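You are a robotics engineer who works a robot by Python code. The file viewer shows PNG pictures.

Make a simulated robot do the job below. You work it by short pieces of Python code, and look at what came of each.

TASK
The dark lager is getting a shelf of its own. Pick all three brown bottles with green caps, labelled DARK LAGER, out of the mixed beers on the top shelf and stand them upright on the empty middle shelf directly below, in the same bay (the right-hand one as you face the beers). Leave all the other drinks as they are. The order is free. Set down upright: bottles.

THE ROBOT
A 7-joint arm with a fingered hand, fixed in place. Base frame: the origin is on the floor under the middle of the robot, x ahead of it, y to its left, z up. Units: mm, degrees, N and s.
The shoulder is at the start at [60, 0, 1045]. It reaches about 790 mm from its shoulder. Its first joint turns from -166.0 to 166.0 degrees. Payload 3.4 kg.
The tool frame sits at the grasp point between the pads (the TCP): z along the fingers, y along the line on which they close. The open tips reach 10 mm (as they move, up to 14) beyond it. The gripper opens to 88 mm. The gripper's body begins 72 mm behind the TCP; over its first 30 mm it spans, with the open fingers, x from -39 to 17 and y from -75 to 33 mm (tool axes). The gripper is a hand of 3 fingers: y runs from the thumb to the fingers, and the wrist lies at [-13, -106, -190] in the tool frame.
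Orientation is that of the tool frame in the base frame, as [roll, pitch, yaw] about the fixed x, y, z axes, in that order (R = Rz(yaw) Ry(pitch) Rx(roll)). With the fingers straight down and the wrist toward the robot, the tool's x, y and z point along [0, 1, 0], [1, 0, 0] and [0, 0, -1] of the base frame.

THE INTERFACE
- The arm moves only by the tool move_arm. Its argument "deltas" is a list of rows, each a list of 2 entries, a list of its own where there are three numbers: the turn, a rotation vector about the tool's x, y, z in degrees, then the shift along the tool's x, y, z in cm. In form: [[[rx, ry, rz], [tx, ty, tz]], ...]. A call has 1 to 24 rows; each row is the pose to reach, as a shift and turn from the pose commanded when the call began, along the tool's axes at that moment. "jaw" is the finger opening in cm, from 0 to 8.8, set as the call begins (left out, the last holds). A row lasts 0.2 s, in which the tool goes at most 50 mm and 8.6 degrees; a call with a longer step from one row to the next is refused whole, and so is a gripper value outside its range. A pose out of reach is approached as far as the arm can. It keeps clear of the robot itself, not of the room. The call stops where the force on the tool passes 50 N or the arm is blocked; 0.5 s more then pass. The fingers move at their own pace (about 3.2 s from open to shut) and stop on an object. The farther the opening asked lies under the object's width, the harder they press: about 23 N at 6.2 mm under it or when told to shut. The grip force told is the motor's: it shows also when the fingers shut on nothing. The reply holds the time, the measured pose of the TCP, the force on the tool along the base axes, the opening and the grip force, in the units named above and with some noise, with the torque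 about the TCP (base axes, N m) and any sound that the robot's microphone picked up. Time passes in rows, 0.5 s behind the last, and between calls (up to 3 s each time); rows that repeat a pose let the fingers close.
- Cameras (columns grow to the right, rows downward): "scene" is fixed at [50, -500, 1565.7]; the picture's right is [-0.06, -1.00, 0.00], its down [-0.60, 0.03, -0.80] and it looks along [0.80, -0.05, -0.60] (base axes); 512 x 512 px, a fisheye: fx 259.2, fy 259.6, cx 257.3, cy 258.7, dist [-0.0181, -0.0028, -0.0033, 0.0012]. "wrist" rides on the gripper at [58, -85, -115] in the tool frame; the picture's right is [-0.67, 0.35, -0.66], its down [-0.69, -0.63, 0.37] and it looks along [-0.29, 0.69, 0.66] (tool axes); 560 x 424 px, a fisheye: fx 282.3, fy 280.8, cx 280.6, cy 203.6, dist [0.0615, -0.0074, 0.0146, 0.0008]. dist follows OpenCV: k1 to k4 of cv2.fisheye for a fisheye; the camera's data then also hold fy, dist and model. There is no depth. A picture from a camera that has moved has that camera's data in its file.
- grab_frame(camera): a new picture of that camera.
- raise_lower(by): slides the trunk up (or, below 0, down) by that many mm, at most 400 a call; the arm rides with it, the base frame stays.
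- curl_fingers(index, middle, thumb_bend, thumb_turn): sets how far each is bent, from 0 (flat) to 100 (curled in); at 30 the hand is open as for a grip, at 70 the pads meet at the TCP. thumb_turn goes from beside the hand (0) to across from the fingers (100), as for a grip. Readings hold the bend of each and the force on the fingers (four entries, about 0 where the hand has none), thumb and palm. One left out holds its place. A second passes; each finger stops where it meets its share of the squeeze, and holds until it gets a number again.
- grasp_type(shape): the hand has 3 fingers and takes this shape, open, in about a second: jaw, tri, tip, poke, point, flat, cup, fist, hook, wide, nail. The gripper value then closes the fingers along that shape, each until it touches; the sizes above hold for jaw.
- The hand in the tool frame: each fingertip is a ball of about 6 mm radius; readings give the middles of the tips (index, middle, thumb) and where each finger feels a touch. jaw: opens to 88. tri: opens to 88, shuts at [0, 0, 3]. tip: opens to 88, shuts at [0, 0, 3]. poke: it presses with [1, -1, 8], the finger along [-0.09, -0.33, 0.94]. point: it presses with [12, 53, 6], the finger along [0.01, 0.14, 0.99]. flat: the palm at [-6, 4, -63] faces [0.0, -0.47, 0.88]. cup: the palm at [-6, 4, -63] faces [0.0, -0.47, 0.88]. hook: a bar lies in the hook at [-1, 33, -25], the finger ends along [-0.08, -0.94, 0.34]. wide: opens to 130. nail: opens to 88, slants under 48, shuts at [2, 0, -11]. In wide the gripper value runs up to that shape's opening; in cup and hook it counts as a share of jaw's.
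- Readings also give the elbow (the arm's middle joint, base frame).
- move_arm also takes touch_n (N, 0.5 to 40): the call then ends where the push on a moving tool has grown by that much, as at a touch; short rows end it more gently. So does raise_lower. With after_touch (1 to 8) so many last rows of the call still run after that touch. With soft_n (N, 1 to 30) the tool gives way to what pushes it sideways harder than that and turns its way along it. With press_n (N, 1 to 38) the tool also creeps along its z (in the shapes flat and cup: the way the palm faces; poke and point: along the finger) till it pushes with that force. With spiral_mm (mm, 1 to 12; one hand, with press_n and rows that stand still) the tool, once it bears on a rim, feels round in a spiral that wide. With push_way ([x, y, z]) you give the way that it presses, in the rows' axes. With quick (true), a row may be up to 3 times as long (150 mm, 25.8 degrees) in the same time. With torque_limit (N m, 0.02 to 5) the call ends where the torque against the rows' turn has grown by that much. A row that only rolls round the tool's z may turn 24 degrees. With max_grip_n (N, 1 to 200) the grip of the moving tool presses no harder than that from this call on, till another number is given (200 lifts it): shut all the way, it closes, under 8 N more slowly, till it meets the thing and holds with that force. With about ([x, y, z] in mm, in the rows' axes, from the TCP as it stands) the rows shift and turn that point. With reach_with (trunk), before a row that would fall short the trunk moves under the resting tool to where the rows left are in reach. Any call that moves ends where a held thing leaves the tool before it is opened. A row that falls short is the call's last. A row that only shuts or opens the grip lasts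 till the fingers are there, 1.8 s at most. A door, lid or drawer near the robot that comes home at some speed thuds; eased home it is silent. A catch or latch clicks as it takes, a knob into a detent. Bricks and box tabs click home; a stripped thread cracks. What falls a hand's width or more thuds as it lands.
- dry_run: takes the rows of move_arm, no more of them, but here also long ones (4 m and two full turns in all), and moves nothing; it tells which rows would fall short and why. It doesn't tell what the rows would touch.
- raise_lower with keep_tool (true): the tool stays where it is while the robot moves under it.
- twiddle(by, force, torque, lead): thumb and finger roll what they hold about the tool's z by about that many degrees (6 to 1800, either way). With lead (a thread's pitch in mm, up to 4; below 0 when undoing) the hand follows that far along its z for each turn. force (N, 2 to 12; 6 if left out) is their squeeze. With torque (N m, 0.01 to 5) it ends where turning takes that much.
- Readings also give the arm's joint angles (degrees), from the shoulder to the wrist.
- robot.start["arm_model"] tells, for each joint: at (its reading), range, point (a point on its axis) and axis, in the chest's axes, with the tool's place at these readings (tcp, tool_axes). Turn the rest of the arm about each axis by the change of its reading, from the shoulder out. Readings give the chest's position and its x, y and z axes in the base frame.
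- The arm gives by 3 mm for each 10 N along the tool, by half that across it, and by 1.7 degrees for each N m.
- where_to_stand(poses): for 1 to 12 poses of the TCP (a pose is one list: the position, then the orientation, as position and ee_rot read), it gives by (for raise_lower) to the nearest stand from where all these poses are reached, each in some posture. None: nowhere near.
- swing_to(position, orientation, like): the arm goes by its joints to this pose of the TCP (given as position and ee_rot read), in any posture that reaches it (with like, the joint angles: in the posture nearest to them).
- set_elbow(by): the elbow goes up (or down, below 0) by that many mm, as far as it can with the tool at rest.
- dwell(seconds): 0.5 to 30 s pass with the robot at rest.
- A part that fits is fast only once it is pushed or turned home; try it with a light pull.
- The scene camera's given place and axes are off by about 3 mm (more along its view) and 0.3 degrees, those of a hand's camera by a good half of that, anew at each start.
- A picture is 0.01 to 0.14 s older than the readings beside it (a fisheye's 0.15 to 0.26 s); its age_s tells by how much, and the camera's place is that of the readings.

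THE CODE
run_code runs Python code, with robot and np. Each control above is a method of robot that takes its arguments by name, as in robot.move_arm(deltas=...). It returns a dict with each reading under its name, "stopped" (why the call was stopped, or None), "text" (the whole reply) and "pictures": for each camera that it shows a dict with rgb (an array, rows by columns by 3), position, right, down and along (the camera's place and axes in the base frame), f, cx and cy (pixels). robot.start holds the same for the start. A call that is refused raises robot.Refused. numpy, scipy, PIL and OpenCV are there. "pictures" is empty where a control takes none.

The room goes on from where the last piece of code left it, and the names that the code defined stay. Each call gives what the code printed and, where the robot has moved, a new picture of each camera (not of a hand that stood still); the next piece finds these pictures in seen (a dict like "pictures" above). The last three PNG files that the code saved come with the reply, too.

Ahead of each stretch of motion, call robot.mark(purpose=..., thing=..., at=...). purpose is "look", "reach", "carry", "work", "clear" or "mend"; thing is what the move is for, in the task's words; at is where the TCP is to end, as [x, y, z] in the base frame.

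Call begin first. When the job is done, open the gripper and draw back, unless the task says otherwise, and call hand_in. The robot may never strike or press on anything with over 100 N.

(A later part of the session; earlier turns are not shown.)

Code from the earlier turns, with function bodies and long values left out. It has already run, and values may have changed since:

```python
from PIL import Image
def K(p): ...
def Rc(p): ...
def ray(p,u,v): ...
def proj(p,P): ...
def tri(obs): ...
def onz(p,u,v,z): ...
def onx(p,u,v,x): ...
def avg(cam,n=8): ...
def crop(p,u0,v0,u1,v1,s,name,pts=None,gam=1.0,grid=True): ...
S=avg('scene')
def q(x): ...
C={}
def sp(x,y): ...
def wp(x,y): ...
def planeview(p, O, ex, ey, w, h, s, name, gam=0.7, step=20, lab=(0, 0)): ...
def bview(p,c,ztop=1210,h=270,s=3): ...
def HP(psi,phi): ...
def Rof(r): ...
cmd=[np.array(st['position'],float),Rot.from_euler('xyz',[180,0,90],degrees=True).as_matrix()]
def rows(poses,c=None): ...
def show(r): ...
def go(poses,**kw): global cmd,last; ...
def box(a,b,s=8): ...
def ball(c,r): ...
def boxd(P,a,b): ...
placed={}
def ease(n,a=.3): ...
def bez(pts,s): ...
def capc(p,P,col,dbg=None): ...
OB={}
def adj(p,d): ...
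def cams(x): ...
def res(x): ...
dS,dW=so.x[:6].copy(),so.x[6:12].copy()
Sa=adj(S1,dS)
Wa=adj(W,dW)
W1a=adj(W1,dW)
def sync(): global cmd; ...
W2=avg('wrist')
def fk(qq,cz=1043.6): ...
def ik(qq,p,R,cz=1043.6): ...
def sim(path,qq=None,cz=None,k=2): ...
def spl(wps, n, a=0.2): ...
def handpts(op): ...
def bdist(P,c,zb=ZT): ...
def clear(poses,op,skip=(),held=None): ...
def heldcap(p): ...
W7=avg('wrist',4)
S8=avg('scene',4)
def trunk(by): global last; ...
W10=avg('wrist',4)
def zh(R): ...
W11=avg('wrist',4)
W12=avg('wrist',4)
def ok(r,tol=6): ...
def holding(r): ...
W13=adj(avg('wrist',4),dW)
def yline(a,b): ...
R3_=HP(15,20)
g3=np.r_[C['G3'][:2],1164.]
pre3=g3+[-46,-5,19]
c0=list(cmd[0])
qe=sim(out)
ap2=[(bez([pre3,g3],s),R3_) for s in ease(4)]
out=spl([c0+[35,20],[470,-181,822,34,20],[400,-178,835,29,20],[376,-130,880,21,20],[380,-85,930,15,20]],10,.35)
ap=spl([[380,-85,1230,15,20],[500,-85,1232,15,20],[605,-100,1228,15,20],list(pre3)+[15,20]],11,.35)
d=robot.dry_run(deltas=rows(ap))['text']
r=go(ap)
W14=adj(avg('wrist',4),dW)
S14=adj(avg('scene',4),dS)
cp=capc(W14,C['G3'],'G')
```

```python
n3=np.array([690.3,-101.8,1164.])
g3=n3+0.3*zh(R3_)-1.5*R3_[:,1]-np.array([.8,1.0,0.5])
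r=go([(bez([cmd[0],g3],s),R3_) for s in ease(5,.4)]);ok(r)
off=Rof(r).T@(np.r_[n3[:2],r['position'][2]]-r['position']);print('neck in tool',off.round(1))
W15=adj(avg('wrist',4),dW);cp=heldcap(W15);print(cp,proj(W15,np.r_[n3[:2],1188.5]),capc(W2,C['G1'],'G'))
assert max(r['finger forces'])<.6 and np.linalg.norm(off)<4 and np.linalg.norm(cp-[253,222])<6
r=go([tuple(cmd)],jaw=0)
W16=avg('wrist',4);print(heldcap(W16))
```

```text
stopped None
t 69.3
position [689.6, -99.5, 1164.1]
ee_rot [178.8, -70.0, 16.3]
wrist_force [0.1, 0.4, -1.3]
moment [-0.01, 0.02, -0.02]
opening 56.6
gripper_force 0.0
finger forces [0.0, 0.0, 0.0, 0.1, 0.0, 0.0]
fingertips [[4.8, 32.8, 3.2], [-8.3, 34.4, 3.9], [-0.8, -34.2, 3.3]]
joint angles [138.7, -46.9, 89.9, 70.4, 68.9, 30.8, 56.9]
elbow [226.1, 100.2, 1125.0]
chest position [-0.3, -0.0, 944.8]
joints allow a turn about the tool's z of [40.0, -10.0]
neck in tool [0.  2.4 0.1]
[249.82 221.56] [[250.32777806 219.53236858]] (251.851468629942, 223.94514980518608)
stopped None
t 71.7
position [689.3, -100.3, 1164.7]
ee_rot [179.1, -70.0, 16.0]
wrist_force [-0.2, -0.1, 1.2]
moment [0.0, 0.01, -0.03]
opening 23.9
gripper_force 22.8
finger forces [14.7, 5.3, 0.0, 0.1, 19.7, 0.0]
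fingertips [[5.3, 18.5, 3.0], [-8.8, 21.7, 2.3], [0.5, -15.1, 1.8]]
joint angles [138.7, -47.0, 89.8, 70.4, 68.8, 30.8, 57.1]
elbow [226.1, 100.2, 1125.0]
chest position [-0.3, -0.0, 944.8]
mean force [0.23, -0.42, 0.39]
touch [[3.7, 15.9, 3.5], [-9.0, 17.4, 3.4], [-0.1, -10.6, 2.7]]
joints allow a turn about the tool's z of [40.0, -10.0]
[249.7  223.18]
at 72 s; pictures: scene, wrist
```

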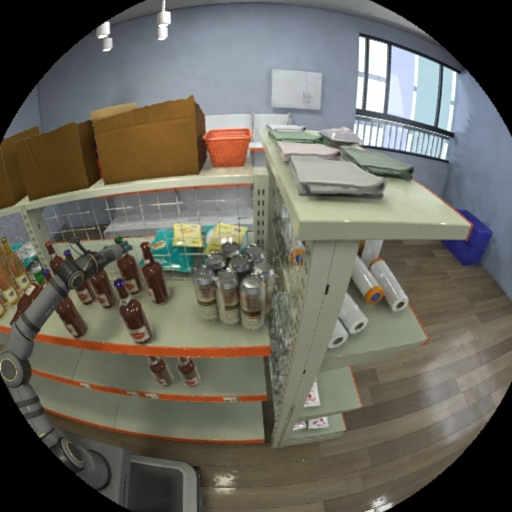

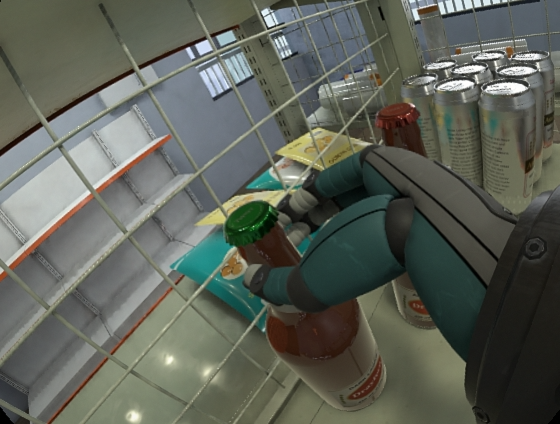

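```python
robot.mark(purpose='carry',thing='third DARK LAGER bottle (green cap)',at=[511,-45,820])
r=go([(cmd[0]+np.array([-4,-2,15])*s,R3_) for s in ease(4,.4)]);ok(r)
W17=avg('wrist',4);print(heldcap(W17))
a=np.hstack([W16['rgb'][180:424,210:410],W17['rgb'][180:424,210:410],W12['rgb'][180:424,210:410]])
Image.fromarray(a).resize((1800,732),Image.LANCZOS).save('d.png')
c0=list(cmd[0])
pa=spl([c0+[15,20],[660,-112,1200,15,20],[600,-114,1222,15,20],[540,-85,1222,16,20],[485,-64,1215,18,20]],12,.35)
rows(pa);print(rows.mx);clear(pa,25,skip=['G3'],held=([0,2,2],190));qe=sim(pa)
pb=spl([[485,-64,1215,18,20],[430,-56,1212,21,20],[378,-47,1205,24,20]],7,.4)
clear(pb,25,skip=['G3'],held=([0,2,2],190));qe=sim(pb,qe)
pc=spl([[378,-47,1205,24,20],[450,-47,1205,24,20],[511,-47,1205,24,20],[511,-47,1180,24,20]],9,.35)
clear([(p-[0,0,360],R) for p,R in pc],25,skip=['G3'],held=([0,2,2],190));sim(pc,qe)
print(robot.dry_run(deltas=rows(pa+pb+pc[::2]))['text'])
```

```text
stopped None
t 73.7
position [685.7, -102.2, 1179.8]
ee_rot [178.9, -70.0, 16.1]
wrist_force [0.1, 1.3, -5.9]
moment [0.04, 0.02, -0.03]
opening 23.0
gripper_force 23.0
finger forces [14.0, 5.9, 0.0, 0.0, 20.2, 0.0]
fingertips [[4.8, 19.6, 3.1], [-9.9, 21.3, 1.3], [-1.3, -14.1, 2.1]]
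joint angles [139.3, -46.2, 88.4, 68.4, 67.6, 33.3, 58.5]
elbow [226.2, 96.6, 1126.6]
chest position [-0.5, 1.0, 944.9]
touch [[3.4, 16.7, 4.6], [-10.0, 16.8, 3.1], [-1.7, -10.8, 1.3]]
joints allow a turn about the tool's z of [30.0, -10.0]
[252.2 226.6]
[28.   0.7]
{'B1': (23, 0), 'R1': (44, 0), 'B0': (24, 5), 'R2': (30, 0), 'bottle-B1': (28, 5), 'bottle-R1': (59, 11), 'bottle-B0': (47, 7), 'bottle-R2': (30, 3), 'bottle-top': (13, 0)}
1 [ 678. -105. 1184.] [138. -45.  88.  69.  67.  34.  58.] [ 220.   96. 1130.]
3 [ 640. -111. 1205.] [130. -40.  81.  76.  65.  35.  54.] [ 191.  103. 1148.]
5 [ 587. -103. 1219.] [112. -37.  67.  88.  63.  35.  50.] [ 145.  122. 1162.]
7 [ 534.  -83. 1220.] [ 96. -40.  51.  99.  64.  38.  45.] [ 102.  148. 1158.]
9 [ 494.  -67. 1216.] [ 86. -45.  41. 107.  66.  41.  42.] [  71.  168. 1147.]
11 [ 485.  -64. 1215.] [ 84. -47.  39. 109.  66.  42.  41.] [  65.  172. 1144.]
{'B0': (57, 0), 'bottle-R1': (57, 1), 'bottle-B0': (54, 0), 'bottle-top': (41, 4)}
1 [ 468.  -62. 1214.] [ 81. -48.  36. 112.  66.  43.  39.] [  53.  175. 1140.]
3 [ 419.  -54. 1210.] [ 74. -53.  25. 119.  66.  49.  34.] [  22.  186. 1126.]
5 [ 380.  -47. 1205.] [ 70. -58.  18. 124.  65.  54.  31.] [   2.  194. 1112.]
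{'G2p': (38, 8), 'top': (29, 7), 'bottle-G2p': (42, 8), 'bottle-mid': (0, 8)}
1 [ 391.  -47. 1205.] [ 71. -56.  20. 123.  66.  53.  31.] [   5.  191. 1116.]
3 [ 437.  -47. 1204.] [ 73. -51.  28. 118.  69.  46.  32.] [  24.  178. 1134.]
5 [ 486.  -47. 1199.] [ 78. -44.  38. 113.  70.  40.  33.] [  47.  162. 1151.]
7 [ 511.  -47. 1182.] [ 79. -41.  44. 112.  72.  34.  32.] [  56.  153. 1158.]
every row is in reach
fingertips at the last pose, as now bent (base frame): [[523.0, -61.0, 1183.0], [518.0, -65.0, 1170.0], [507.0, -32.0, 1179.0]]
at 74 s; pictures: scene, wrist, d.png
```

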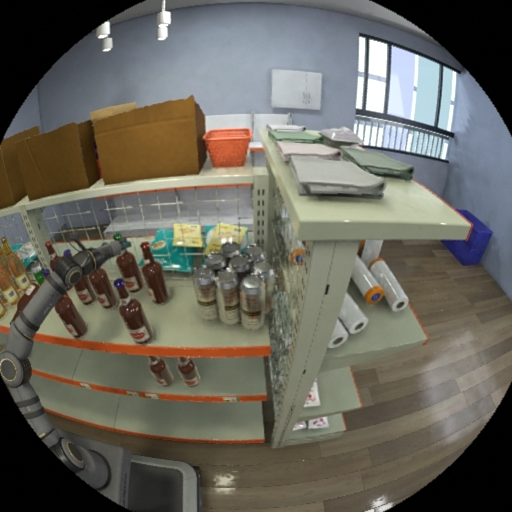

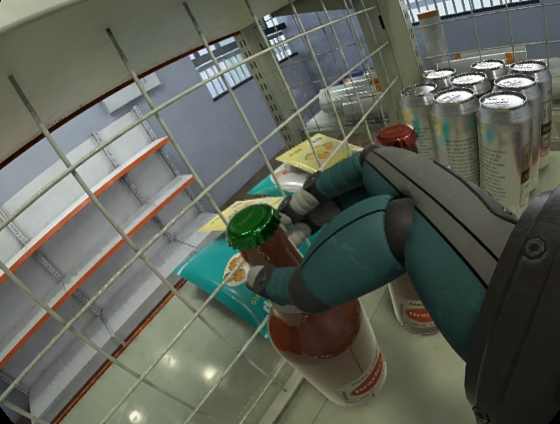

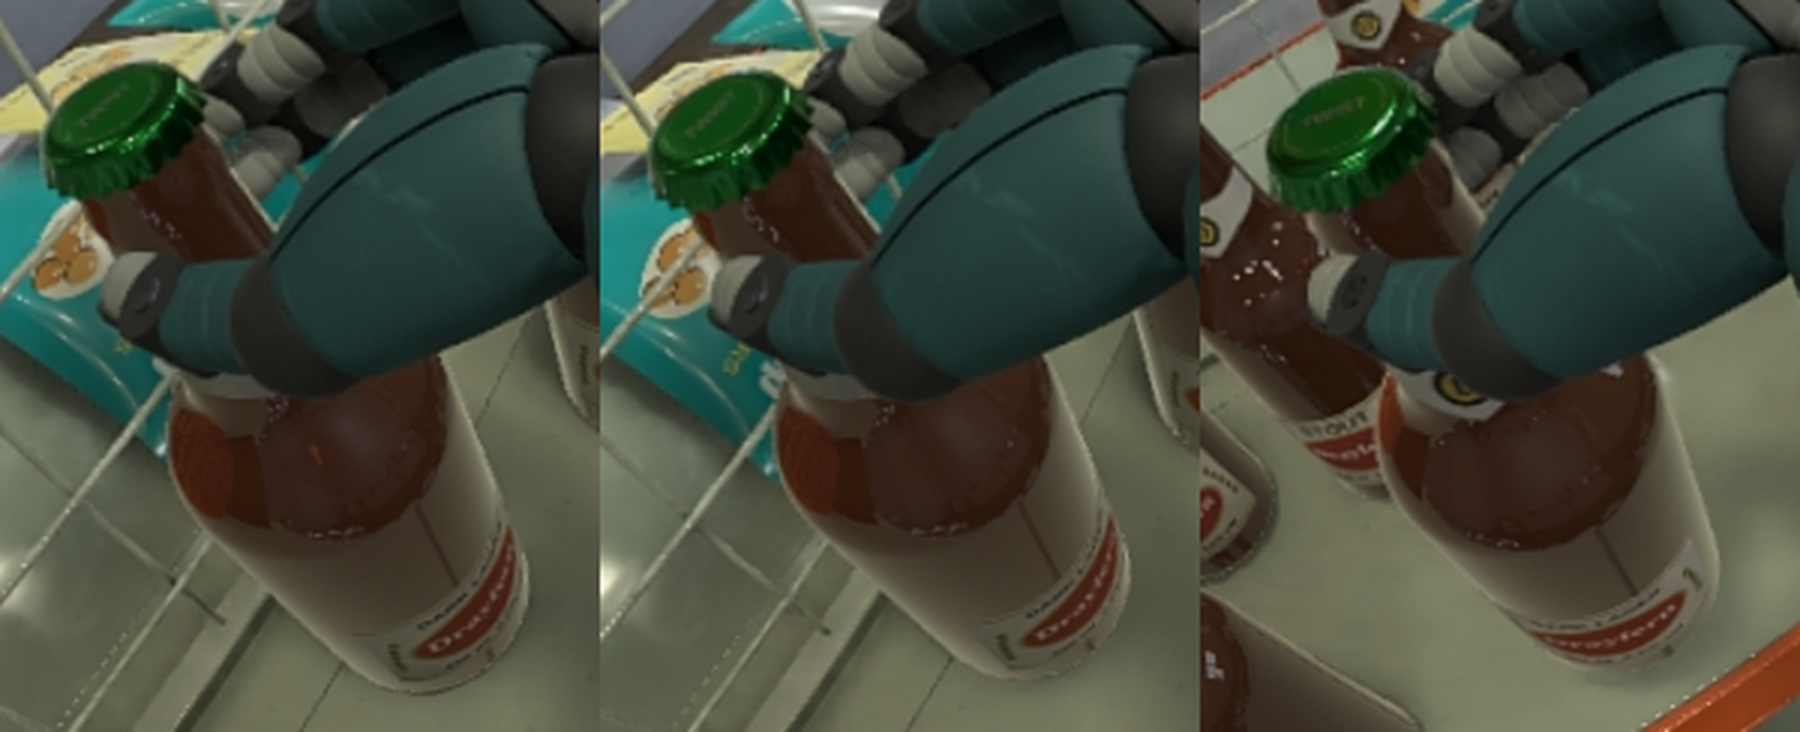

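```python
pa=spl([c0+[15,20],[660,-112,1195,15,20],[600,-112,1212,15,20],[540,-82,1212,16,20],[485,-64,1206,18,20]],13,.35)
clear(pa,25,skip=['G3'],held=([0,2,2],190))
r=go(pa);ok(r)
W18=avg('wrist',4);print(heldcap(W18))
a=np.hstack([W16['rgb'][180:424,210:410],W17['rgb'][180:424,210:410],W18['rgb'][180:424,210:410]])
Image.fromarray(a).resize((1800,732),Image.LANCZOS).save('d.png')
```

```text
{'B1': (23, 2), 'R1': (44, 0), 'B0': (17, 5), 'R2': (30, 0), 'bottle-B1': (26, 5), 'bottle-R1': (59, 12), 'bottle-B0': (48, 8), 'bottle-R2': (30, 3), 'bottle-top': (12, 0)}
stopped None
t 77.4
position [484.2, -62.2, 1204.7]
ee_rot [179.4, -69.9, 18.3]
wrist_force [-0.1, 0.3, -6.8]
moment [0.03, 0.01, 0.01]
opening 23.2
gripper_force 23.3
finger forces [14.2, 5.5, 0.0, 0.0, 19.8, 0.0]
fingertips [[4.8, 19.6, 3.1], [-9.9, 21.3, 1.3], [-0.6, -14.0, 2.2]]
joint angles [84.0, -47.5, 39.8, 110.9, 67.5, 40.4, 39.8]
elbow [60.7, 173.9, 1140.8]
chest position [0.2, 0.4, 945.5]
touch [[4.5, 15.9, 4.6], [-9.6, 17.0, 3.8], [-0.4, -11.2, 2.7]]
joints allow a turn about the tool's z of [140.0, -10.0]
[251.14 225.69]
at 77 s; pictures: scene, wrist, d.png
```

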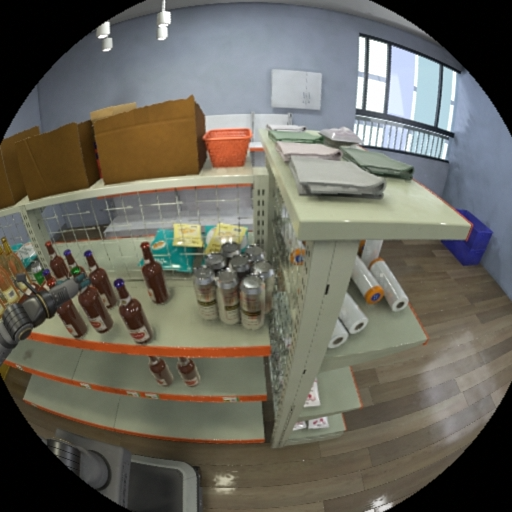

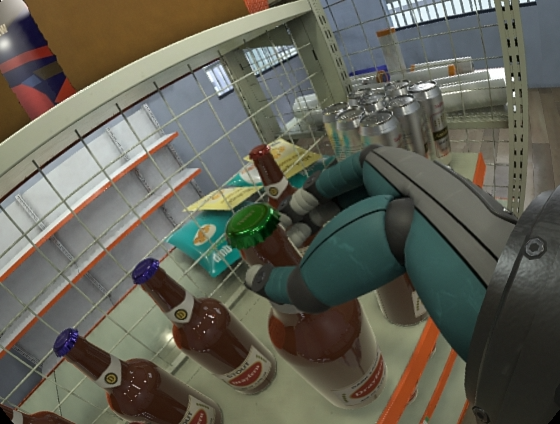

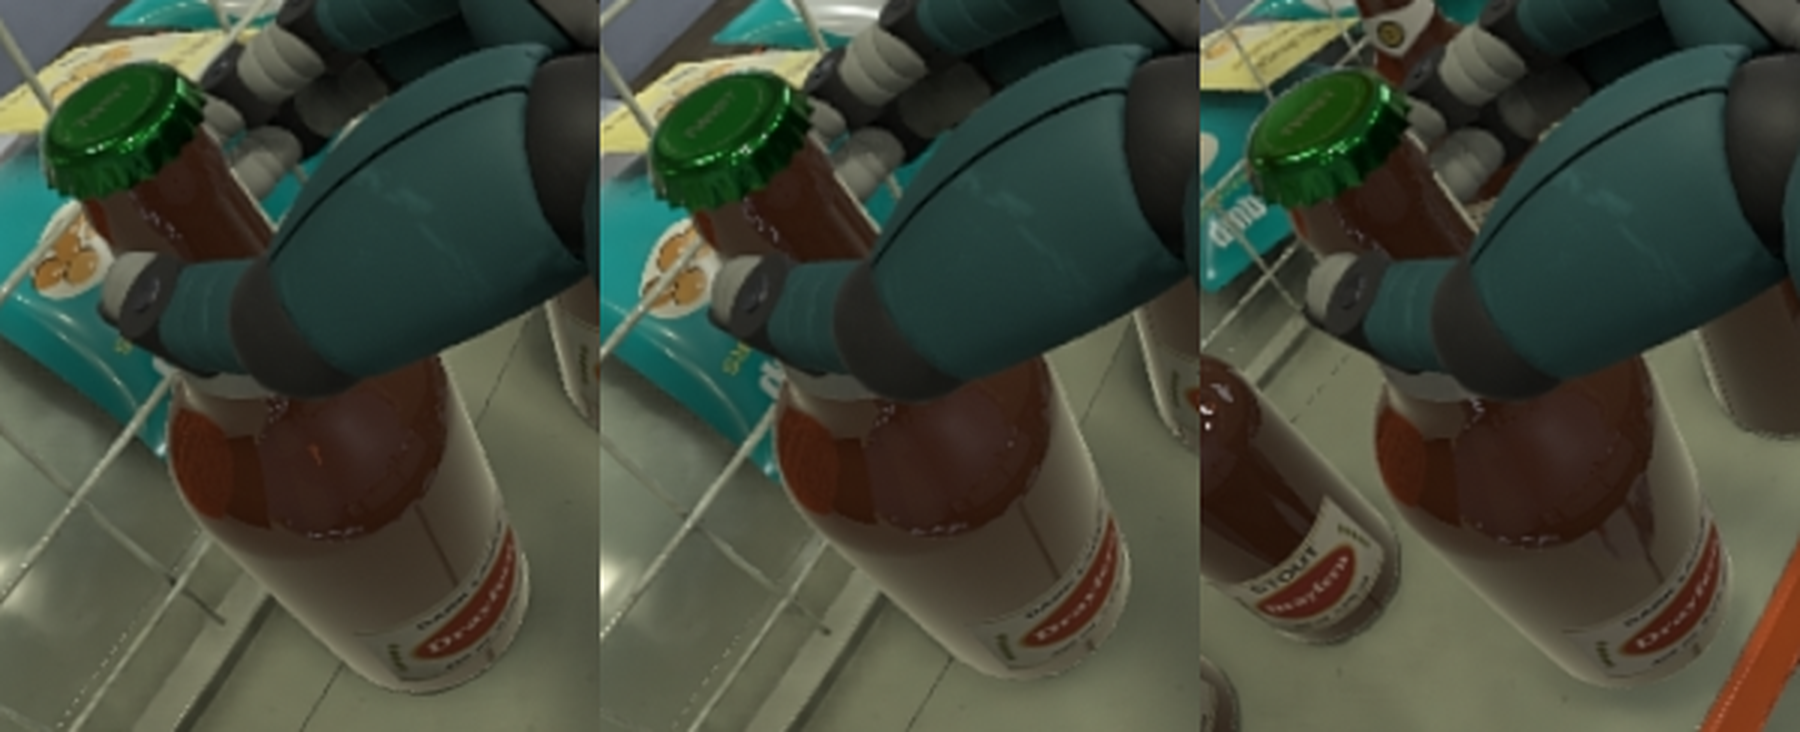

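```python
def holding(r):
    cp=heldcap(avg('wrist',2));print('cap',cp)
    assert r['wrist_force'][2]<-4.5 and 19<r['opening']<26 and np.linalg.norm(cp-[251.5,226])<7
pb=spl([list(cmd[0])+[18,20],[430,-56,1205,21,20],[378,-47,1200,24,20]],8,.4)
clear(pb,25,skip=['G3'],held=([0,2,3],190))
d=robot.dry_run(deltas=rows(pb))['text'];assert d.startswith('every'),d
r=go(pb);ok(r);holding(r)
r=trunk(-357);holding(r)
pc=spl([list(cmd[0])+[24,20],[450,-47,845,24,20],[510,-47,845,24,20],[510,-47,826,24,20]],9,.35)
clear(pc,25,skip=['G3'],held=([0,2,3],190))
d=robot.dry_run(deltas=rows(pc))['text'];assert d.startswith('every'),d
r=go(pc);ok(r);holding(r)
r=go([(cmd[0]-[0,0,1.5*i],cmd[1]) for i in range(1,13)],touch_n=6)
```

```text
{'B0': (55, 0), 'bottle-R1': (57, 1), 'bottle-B0': (55, 0), 'bottle-top': (36, 5)}
stopped None
t 79.3
position [377.1, -45.1, 1200.2]
ee_rot [179.5, -69.8, 24.4]
wrist_force [-0.3, 0.4, -7.0]
moment [0.07, 0.04, 0.02]
opening 23.2
gripper_force 23.0
finger forces [14.4, 5.4, 0.0, 0.1, 19.8, 0.0]
fingertips [[4.8, 19.6, 3.1], [-9.9, 21.3, 1.3], [-0.6, -14.0, 2.2]]
joint angles [74.7, -60.0, 18.5, 124.9, 69.1, 57.4, 28.7]
elbow [14.8, 205.0, 1102.4]
chest position [-0.3, 1.7, 944.9]
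touch [[3.8, 17.0, 4.3], [-10.2, 16.4, 3.1], [-1.4, -10.9, 2.0]]
joints allow a turn about the tool's z of [150.0, 0.0]
cap [250.43 225.48]
stopped None
t 84.1
position [377.7, -45.0, 844.0]
ee_rot [179.5, -69.8, 24.4]
wrist_force [0.3, 0.4, -7.0]
moment [0.01, -0.01, -0.02]
opening 22.9
gripper_force 22.8
finger forces [14.2, 5.2, 0.0, 0.0, 19.3, 0.0]
fingertips [[4.8, 19.6, 3.1], [-10.4, 19.3, 1.7], [0.0, -16.2, 1.9]]
joint angles [74.8, -60.0, 18.5, 124.8, 69.1, 57.5, 28.7]
elbow [16.8, 205.8, 747.5]
chest position [0.7, 0.5, 588.1]
touch [[3.9, 16.7, 4.3], [-10.2, 16.7, 3.3], [-0.5, -10.6, 1.8]]
cap [250.63 225.57]
{'G2p': (38, 8), 'top': (28, 7), 'bottle-G2p': (42, 7), 'bottle-mid': (5, 8)}
stopped None
t 86.3
position [510.8, -45.6, 827.1]
ee_rot [179.2, -69.9, 24.8]
wrist_force [-0.1, 0.0, -7.3]
moment [0.1, 0.05, -0.04]
opening 22.9
gripper_force 22.8
finger forces [14.3, 5.7, 0.1, 0.0, 20.0, 0.0]
fingertips [[4.8, 19.6, 3.1], [-10.4, 19.3, 1.7], [-1.1, -14.8, 2.1]]
joint angles [84.6, -44.6, 45.0, 112.1, 77.0, 38.5, 29.8]
elbow [68.7, 167.4, 790.2]
chest position [0.9, 0.4, 588.4]
touch [[5.1, 16.2, 3.5], [-9.6, 17.0, 3.4], [-0.9, -11.2, 1.9]]
joints allow a turn about the tool's z of [140.0, -10.0]
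cap [252.36 227.89]
stopped stopped in row 9: the force on the tool changed by as much as was asked; the commanded pose now lies on the row's line, as far along as the tool got
t 88.5
position [509.7, -45.6, 818.6]
ee_rot [179.1, -70.1, 24.9]
wrist_force [0.0, -0.7, -4.3]
moment [0.02, 0.04, -0.01]
opening 22.3
gripper_force 23.0
finger forces [15.0, 5.1, 0.0, 0.0, 19.7, 0.0]
fingertips [[4.8, 19.6, 3.1], [-10.4, 19.3, 1.7], [-0.3, -15.5, 2.9]]
joint angles [83.4, -44.6, 45.1, 113.9, 77.9, 37.0, 28.3]
elbow [62.6, 170.4, 793.1]
chest position [0.7, 0.4, 588.3]
touch [[4.0, 15.6, 4.2], [-10.1, 15.9, 3.3], [-0.5, -11.8, 1.9]]
joints allow a turn about the tool's z of [140.0, -10.0]
stopped in row 9 the force on the tool changed by as much as was asked; the commanded pose now lies on the row's line, as far along as the tool got
at 89 s; pictures: scene, wrist
```

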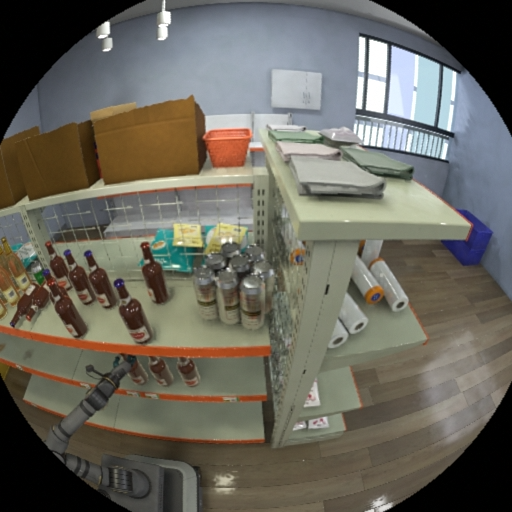

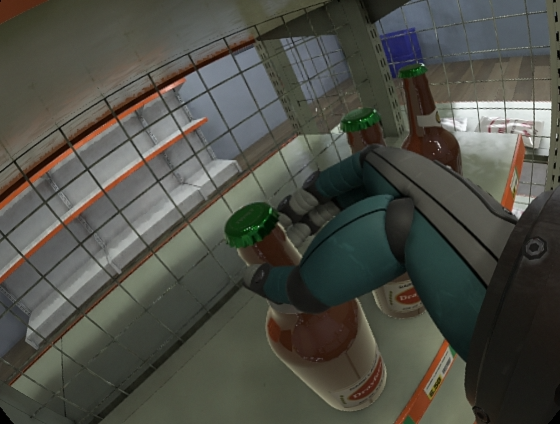

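```python
robot.mark(purpose='clear',thing='third DARK LAGER bottle (green cap)',at=[365,-70,850])
r=go([tuple(cmd)],jaw=5.5)
assert max(r['finger forces'])<.6
out=spl([list(cmd[0])+[24.5,20],[470,-62,822,24,20],[420,-68,832,24,20],[365,-70,850,24,20]],8,.4)
clear(out,88,skip=['G3'])
d=robot.dry_run(deltas=rows(out))['text'];assert d.startswith('every'),d
r=go(out,jaw=8.8)
WF=adj(avg('wrist',6),dW);SF=adj(avg('scene',8),dS)
crop(WF,0,0,560,424,3,'w.png',gam=.7,grid=False)
a=np.vstack([S['rgb'][215:410,0:290],SF['rgb'][215:410,0:290]])
Image.fromarray(a).resize((1160,1560),Image.LANCZOS).save('d.png')
```

```text
stopped None
t 90.5
position [509.2, -45.2, 818.4]
ee_rot [179.1, -70.1, 24.9]
wrist_force [1.0, 0.1, 0.1]
moment [0.0, -0.03, -0.03]
opening 56.9
gripper_force 0.0
finger forces [0.0, 0.1, 0.1, 0.0, 0.0, 0.1]
fingertips [[5.2, 32.8, 4.0], [-9.0, 34.5, 3.3], [-0.4, -34.6, 2.9]]
joint angles [83.2, -44.6, 45.1, 114.1, 78.0, 37.0, 28.2]
elbow [62.6, 170.4, 793.1]
chest position [0.6, 0.5, 588.4]
mean force [0.13, -0.2, -0.61]
joints allow a turn about the tool's z of [140.0, -10.0]
{'G2p': (22, 1), 'top': (33, 0)}
stopped None
t 93.4
position [366.1, -69.7, 849.5]
ee_rot [-179.7, -69.9, 23.8]
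wrist_force [-0.5, 0.3, -0.4]
moment [-0.02, 0.0, -0.01]
opening 81.5
gripper_force 0.0
finger forces [0.0, 0.0, 0.1, 0.1, 0.0, 0.0]
fingertips [[5.2, 49.0, 2.4], [-8.7, 48.8, 4.4], [-0.2, -49.1, 0.6]]
joint angles [75.2, -56.2, 15.1, 123.7, 68.4, 59.1, 25.2]
elbow [18.3, 193.2, 759.5]
chest position [0.4, 0.5, 588.2]
joints allow a turn about the tool's z of [150.0, 0.0]
at 94 s; pictures: scene, wrist, w.png, d.png
```

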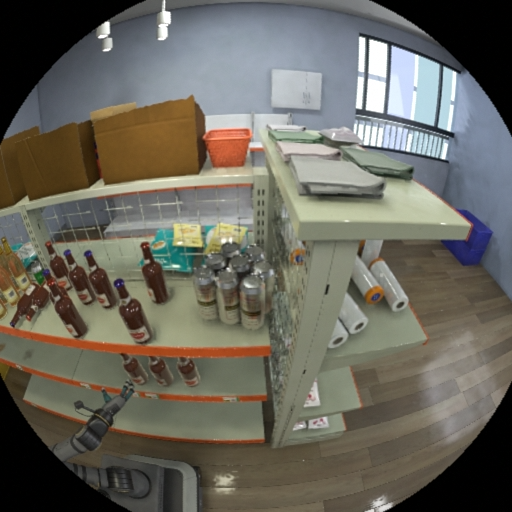

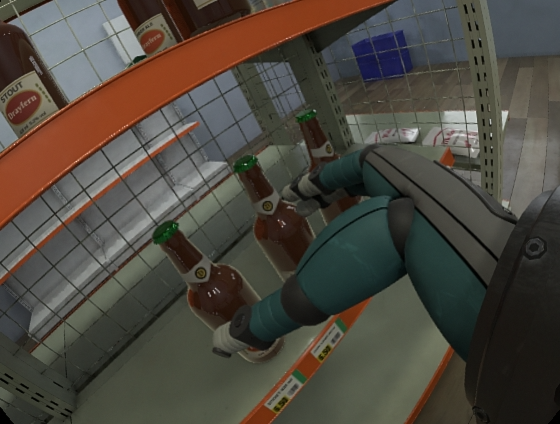

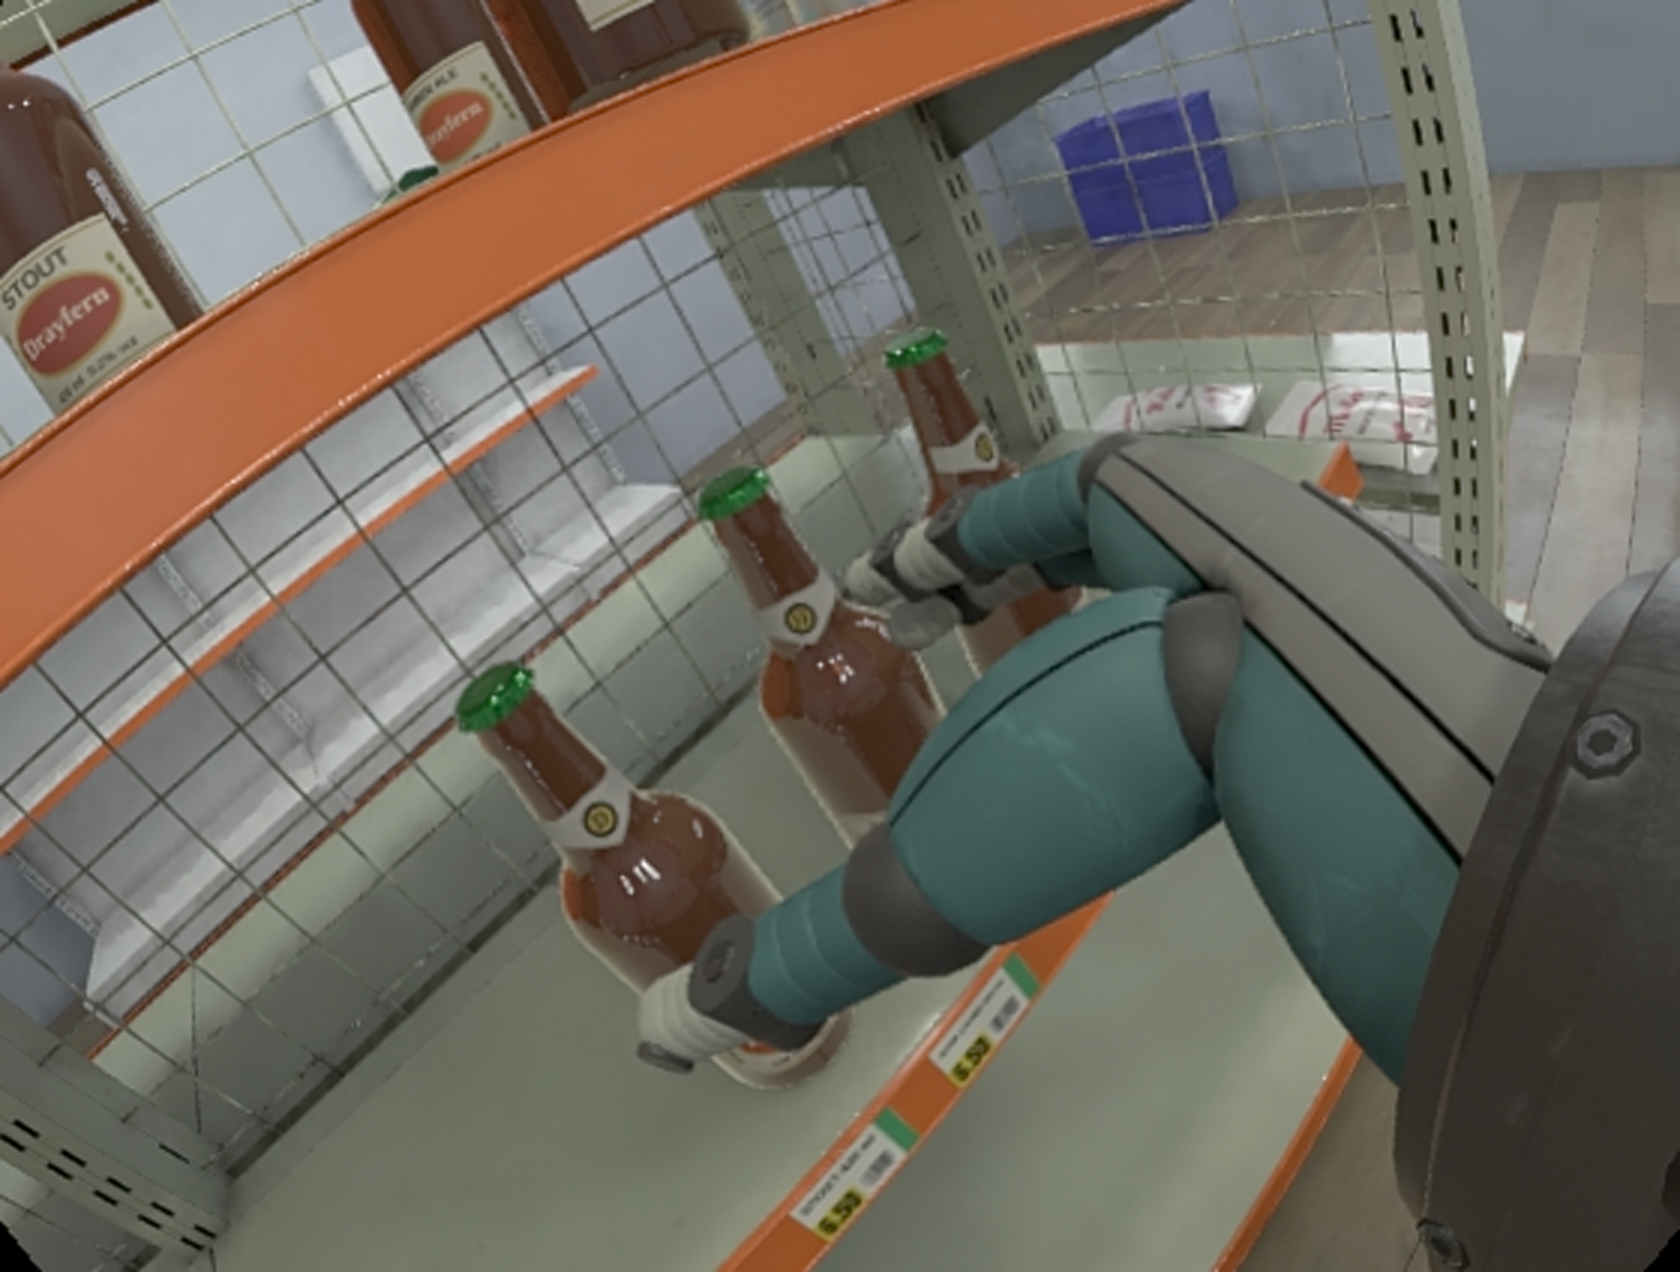

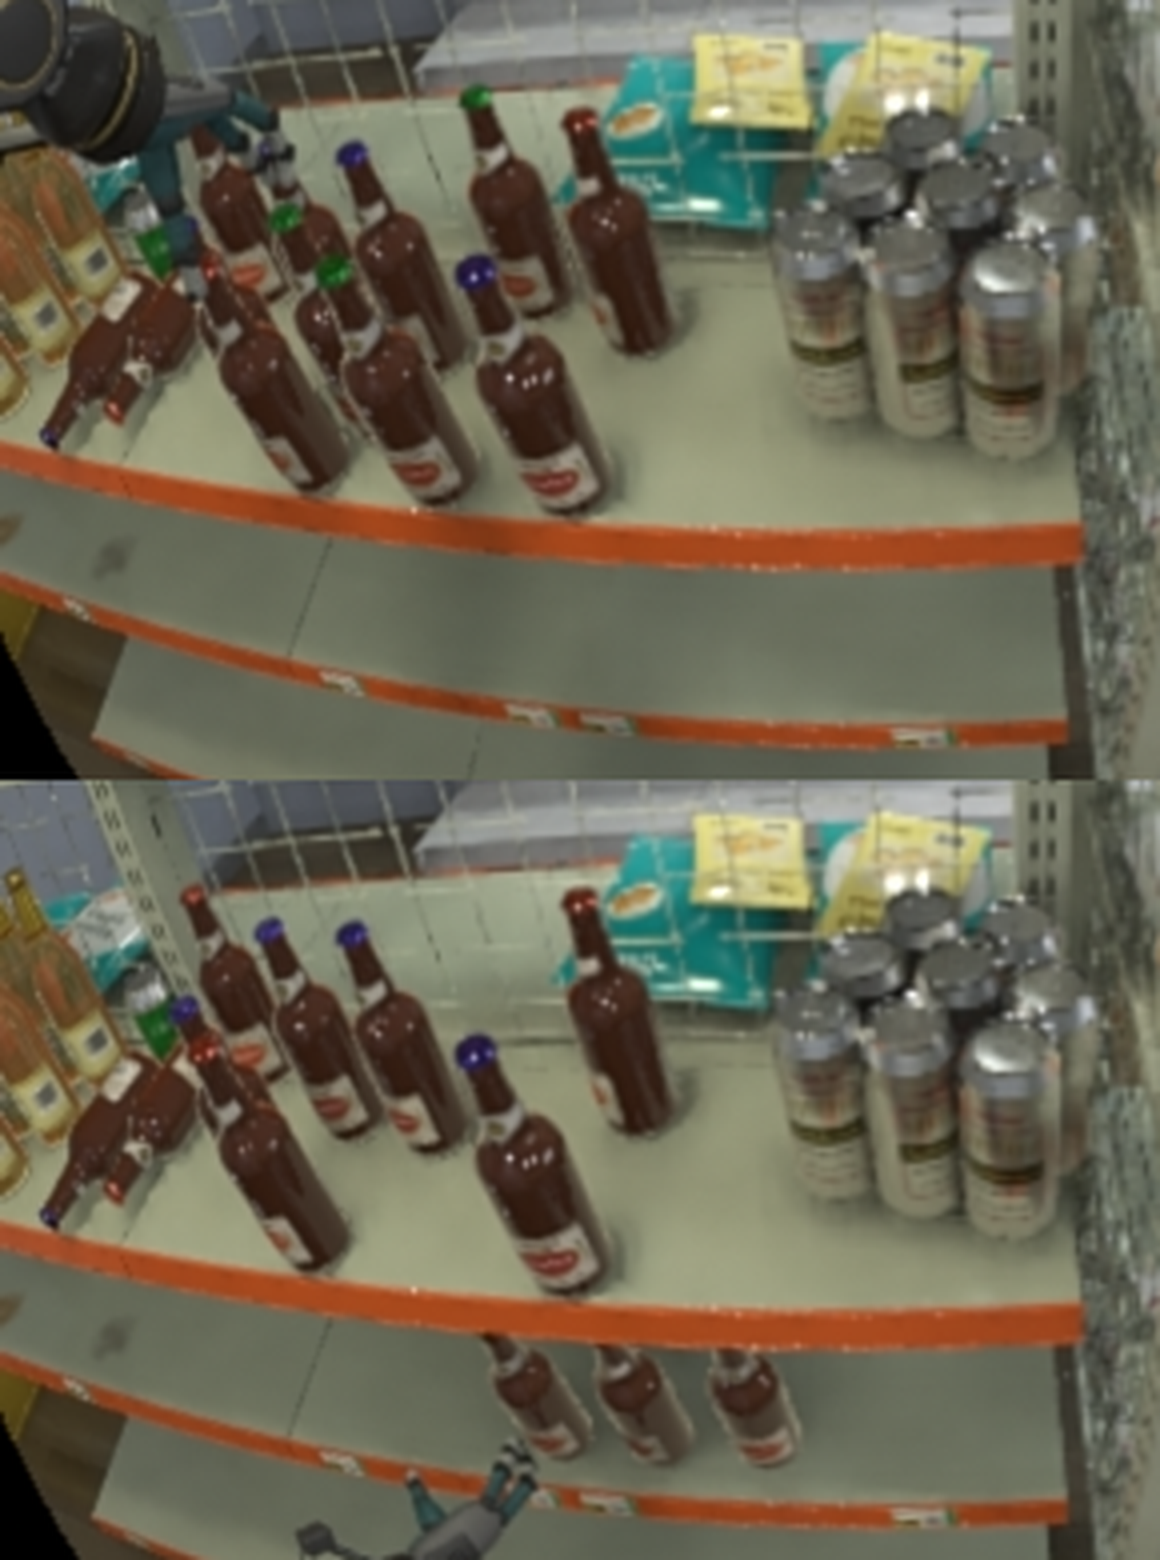

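```python
def dif(A,B):
    a=A['rgb'][215:360,0:290].astype(float);b=B['rgb'][215:360,0:290].astype(float);b*=np.median(a/(b+1e-3));return np.clip(128+3*(b-a),0,255).astype(np.uint8)
Image.fromarray(np.vstack([dif(S,SF),dif(S8,SF)])).resize((1450,1450),Image.LANCZOS).save('d.png')
for n,c in [('G1',[517,-269,842.5]),('G2',[512,-157,842.5]),('G3',[513,-45,842.5])]:
    print(n,onz(WF,*capc(WF,np.array(c),'G'),842.5).round())
```

```text
G1 [ 516. -264.  842.]
G2 [ 514. -155.  842.]
G3 [508. -44. 842.]
at 94 s; pictures: d.png
```

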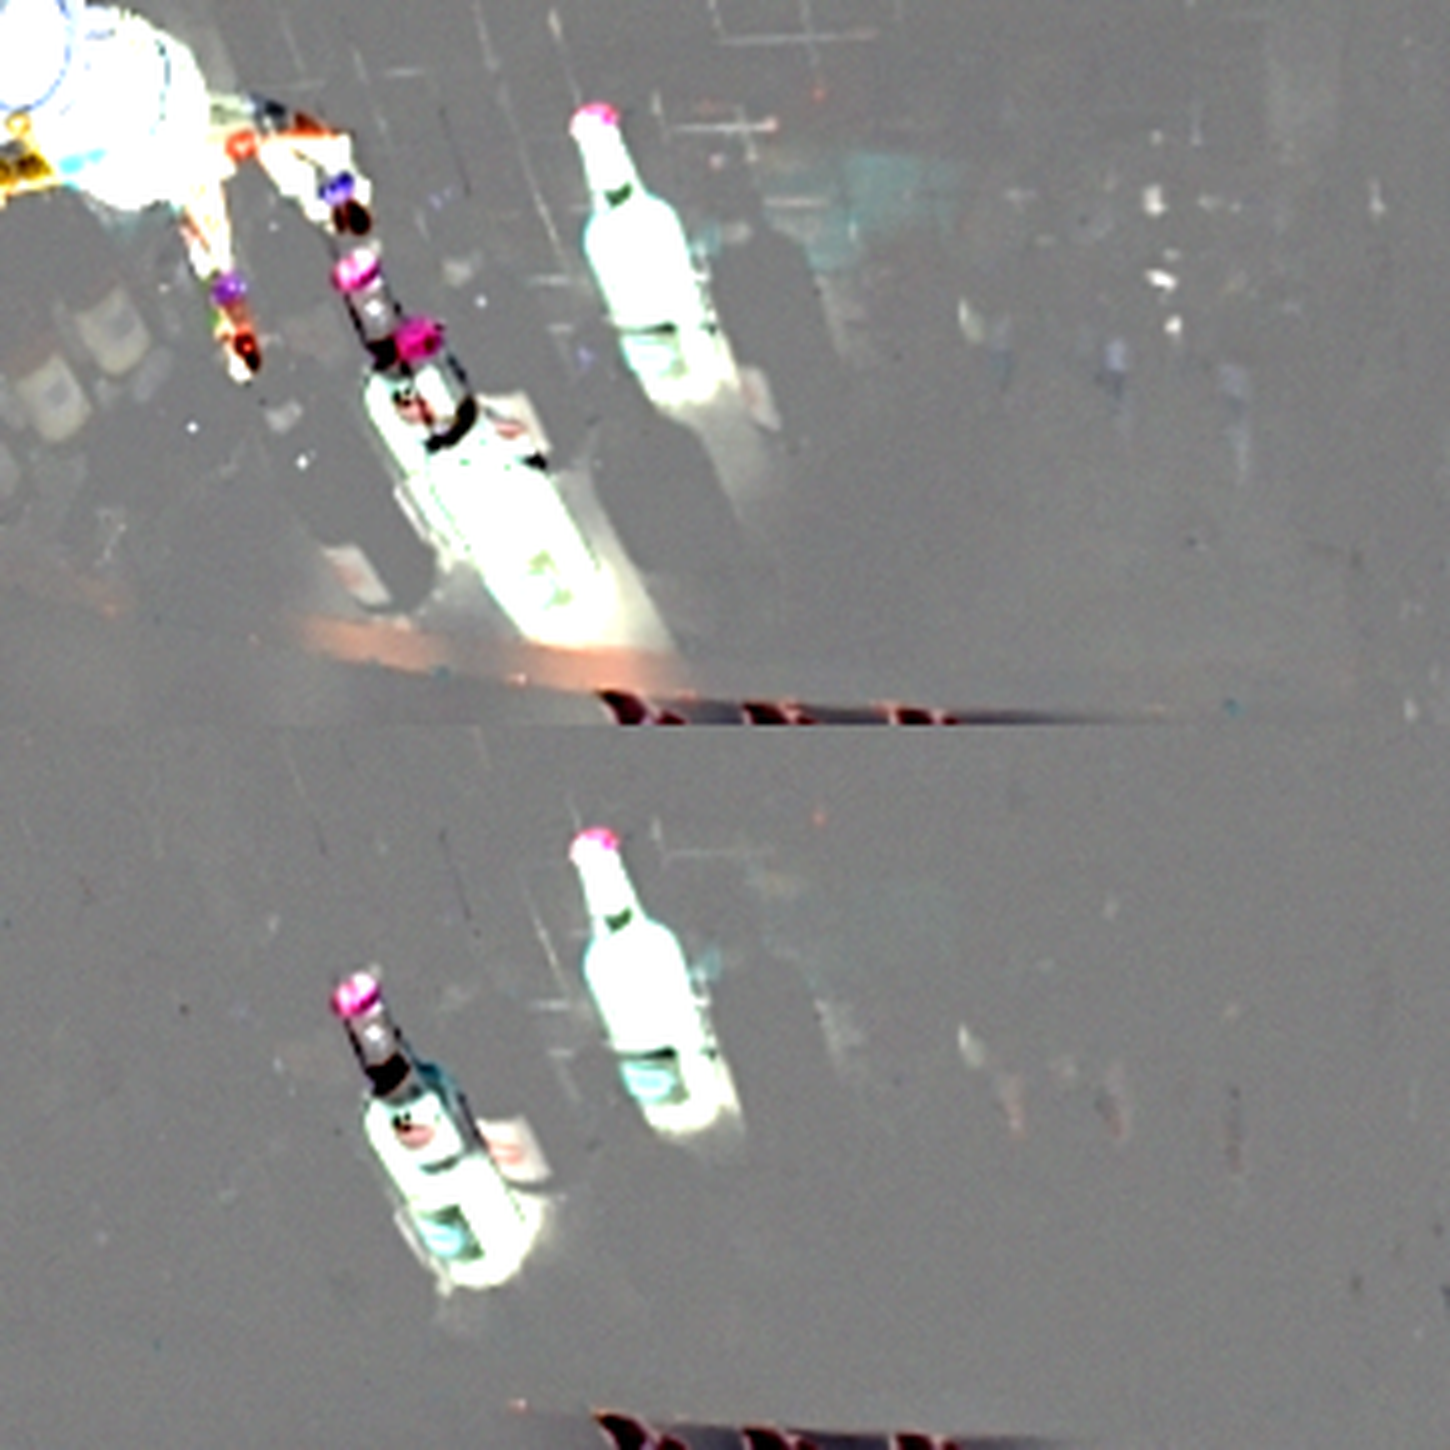

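Request:
hand_in()

```text
Handed in.
```

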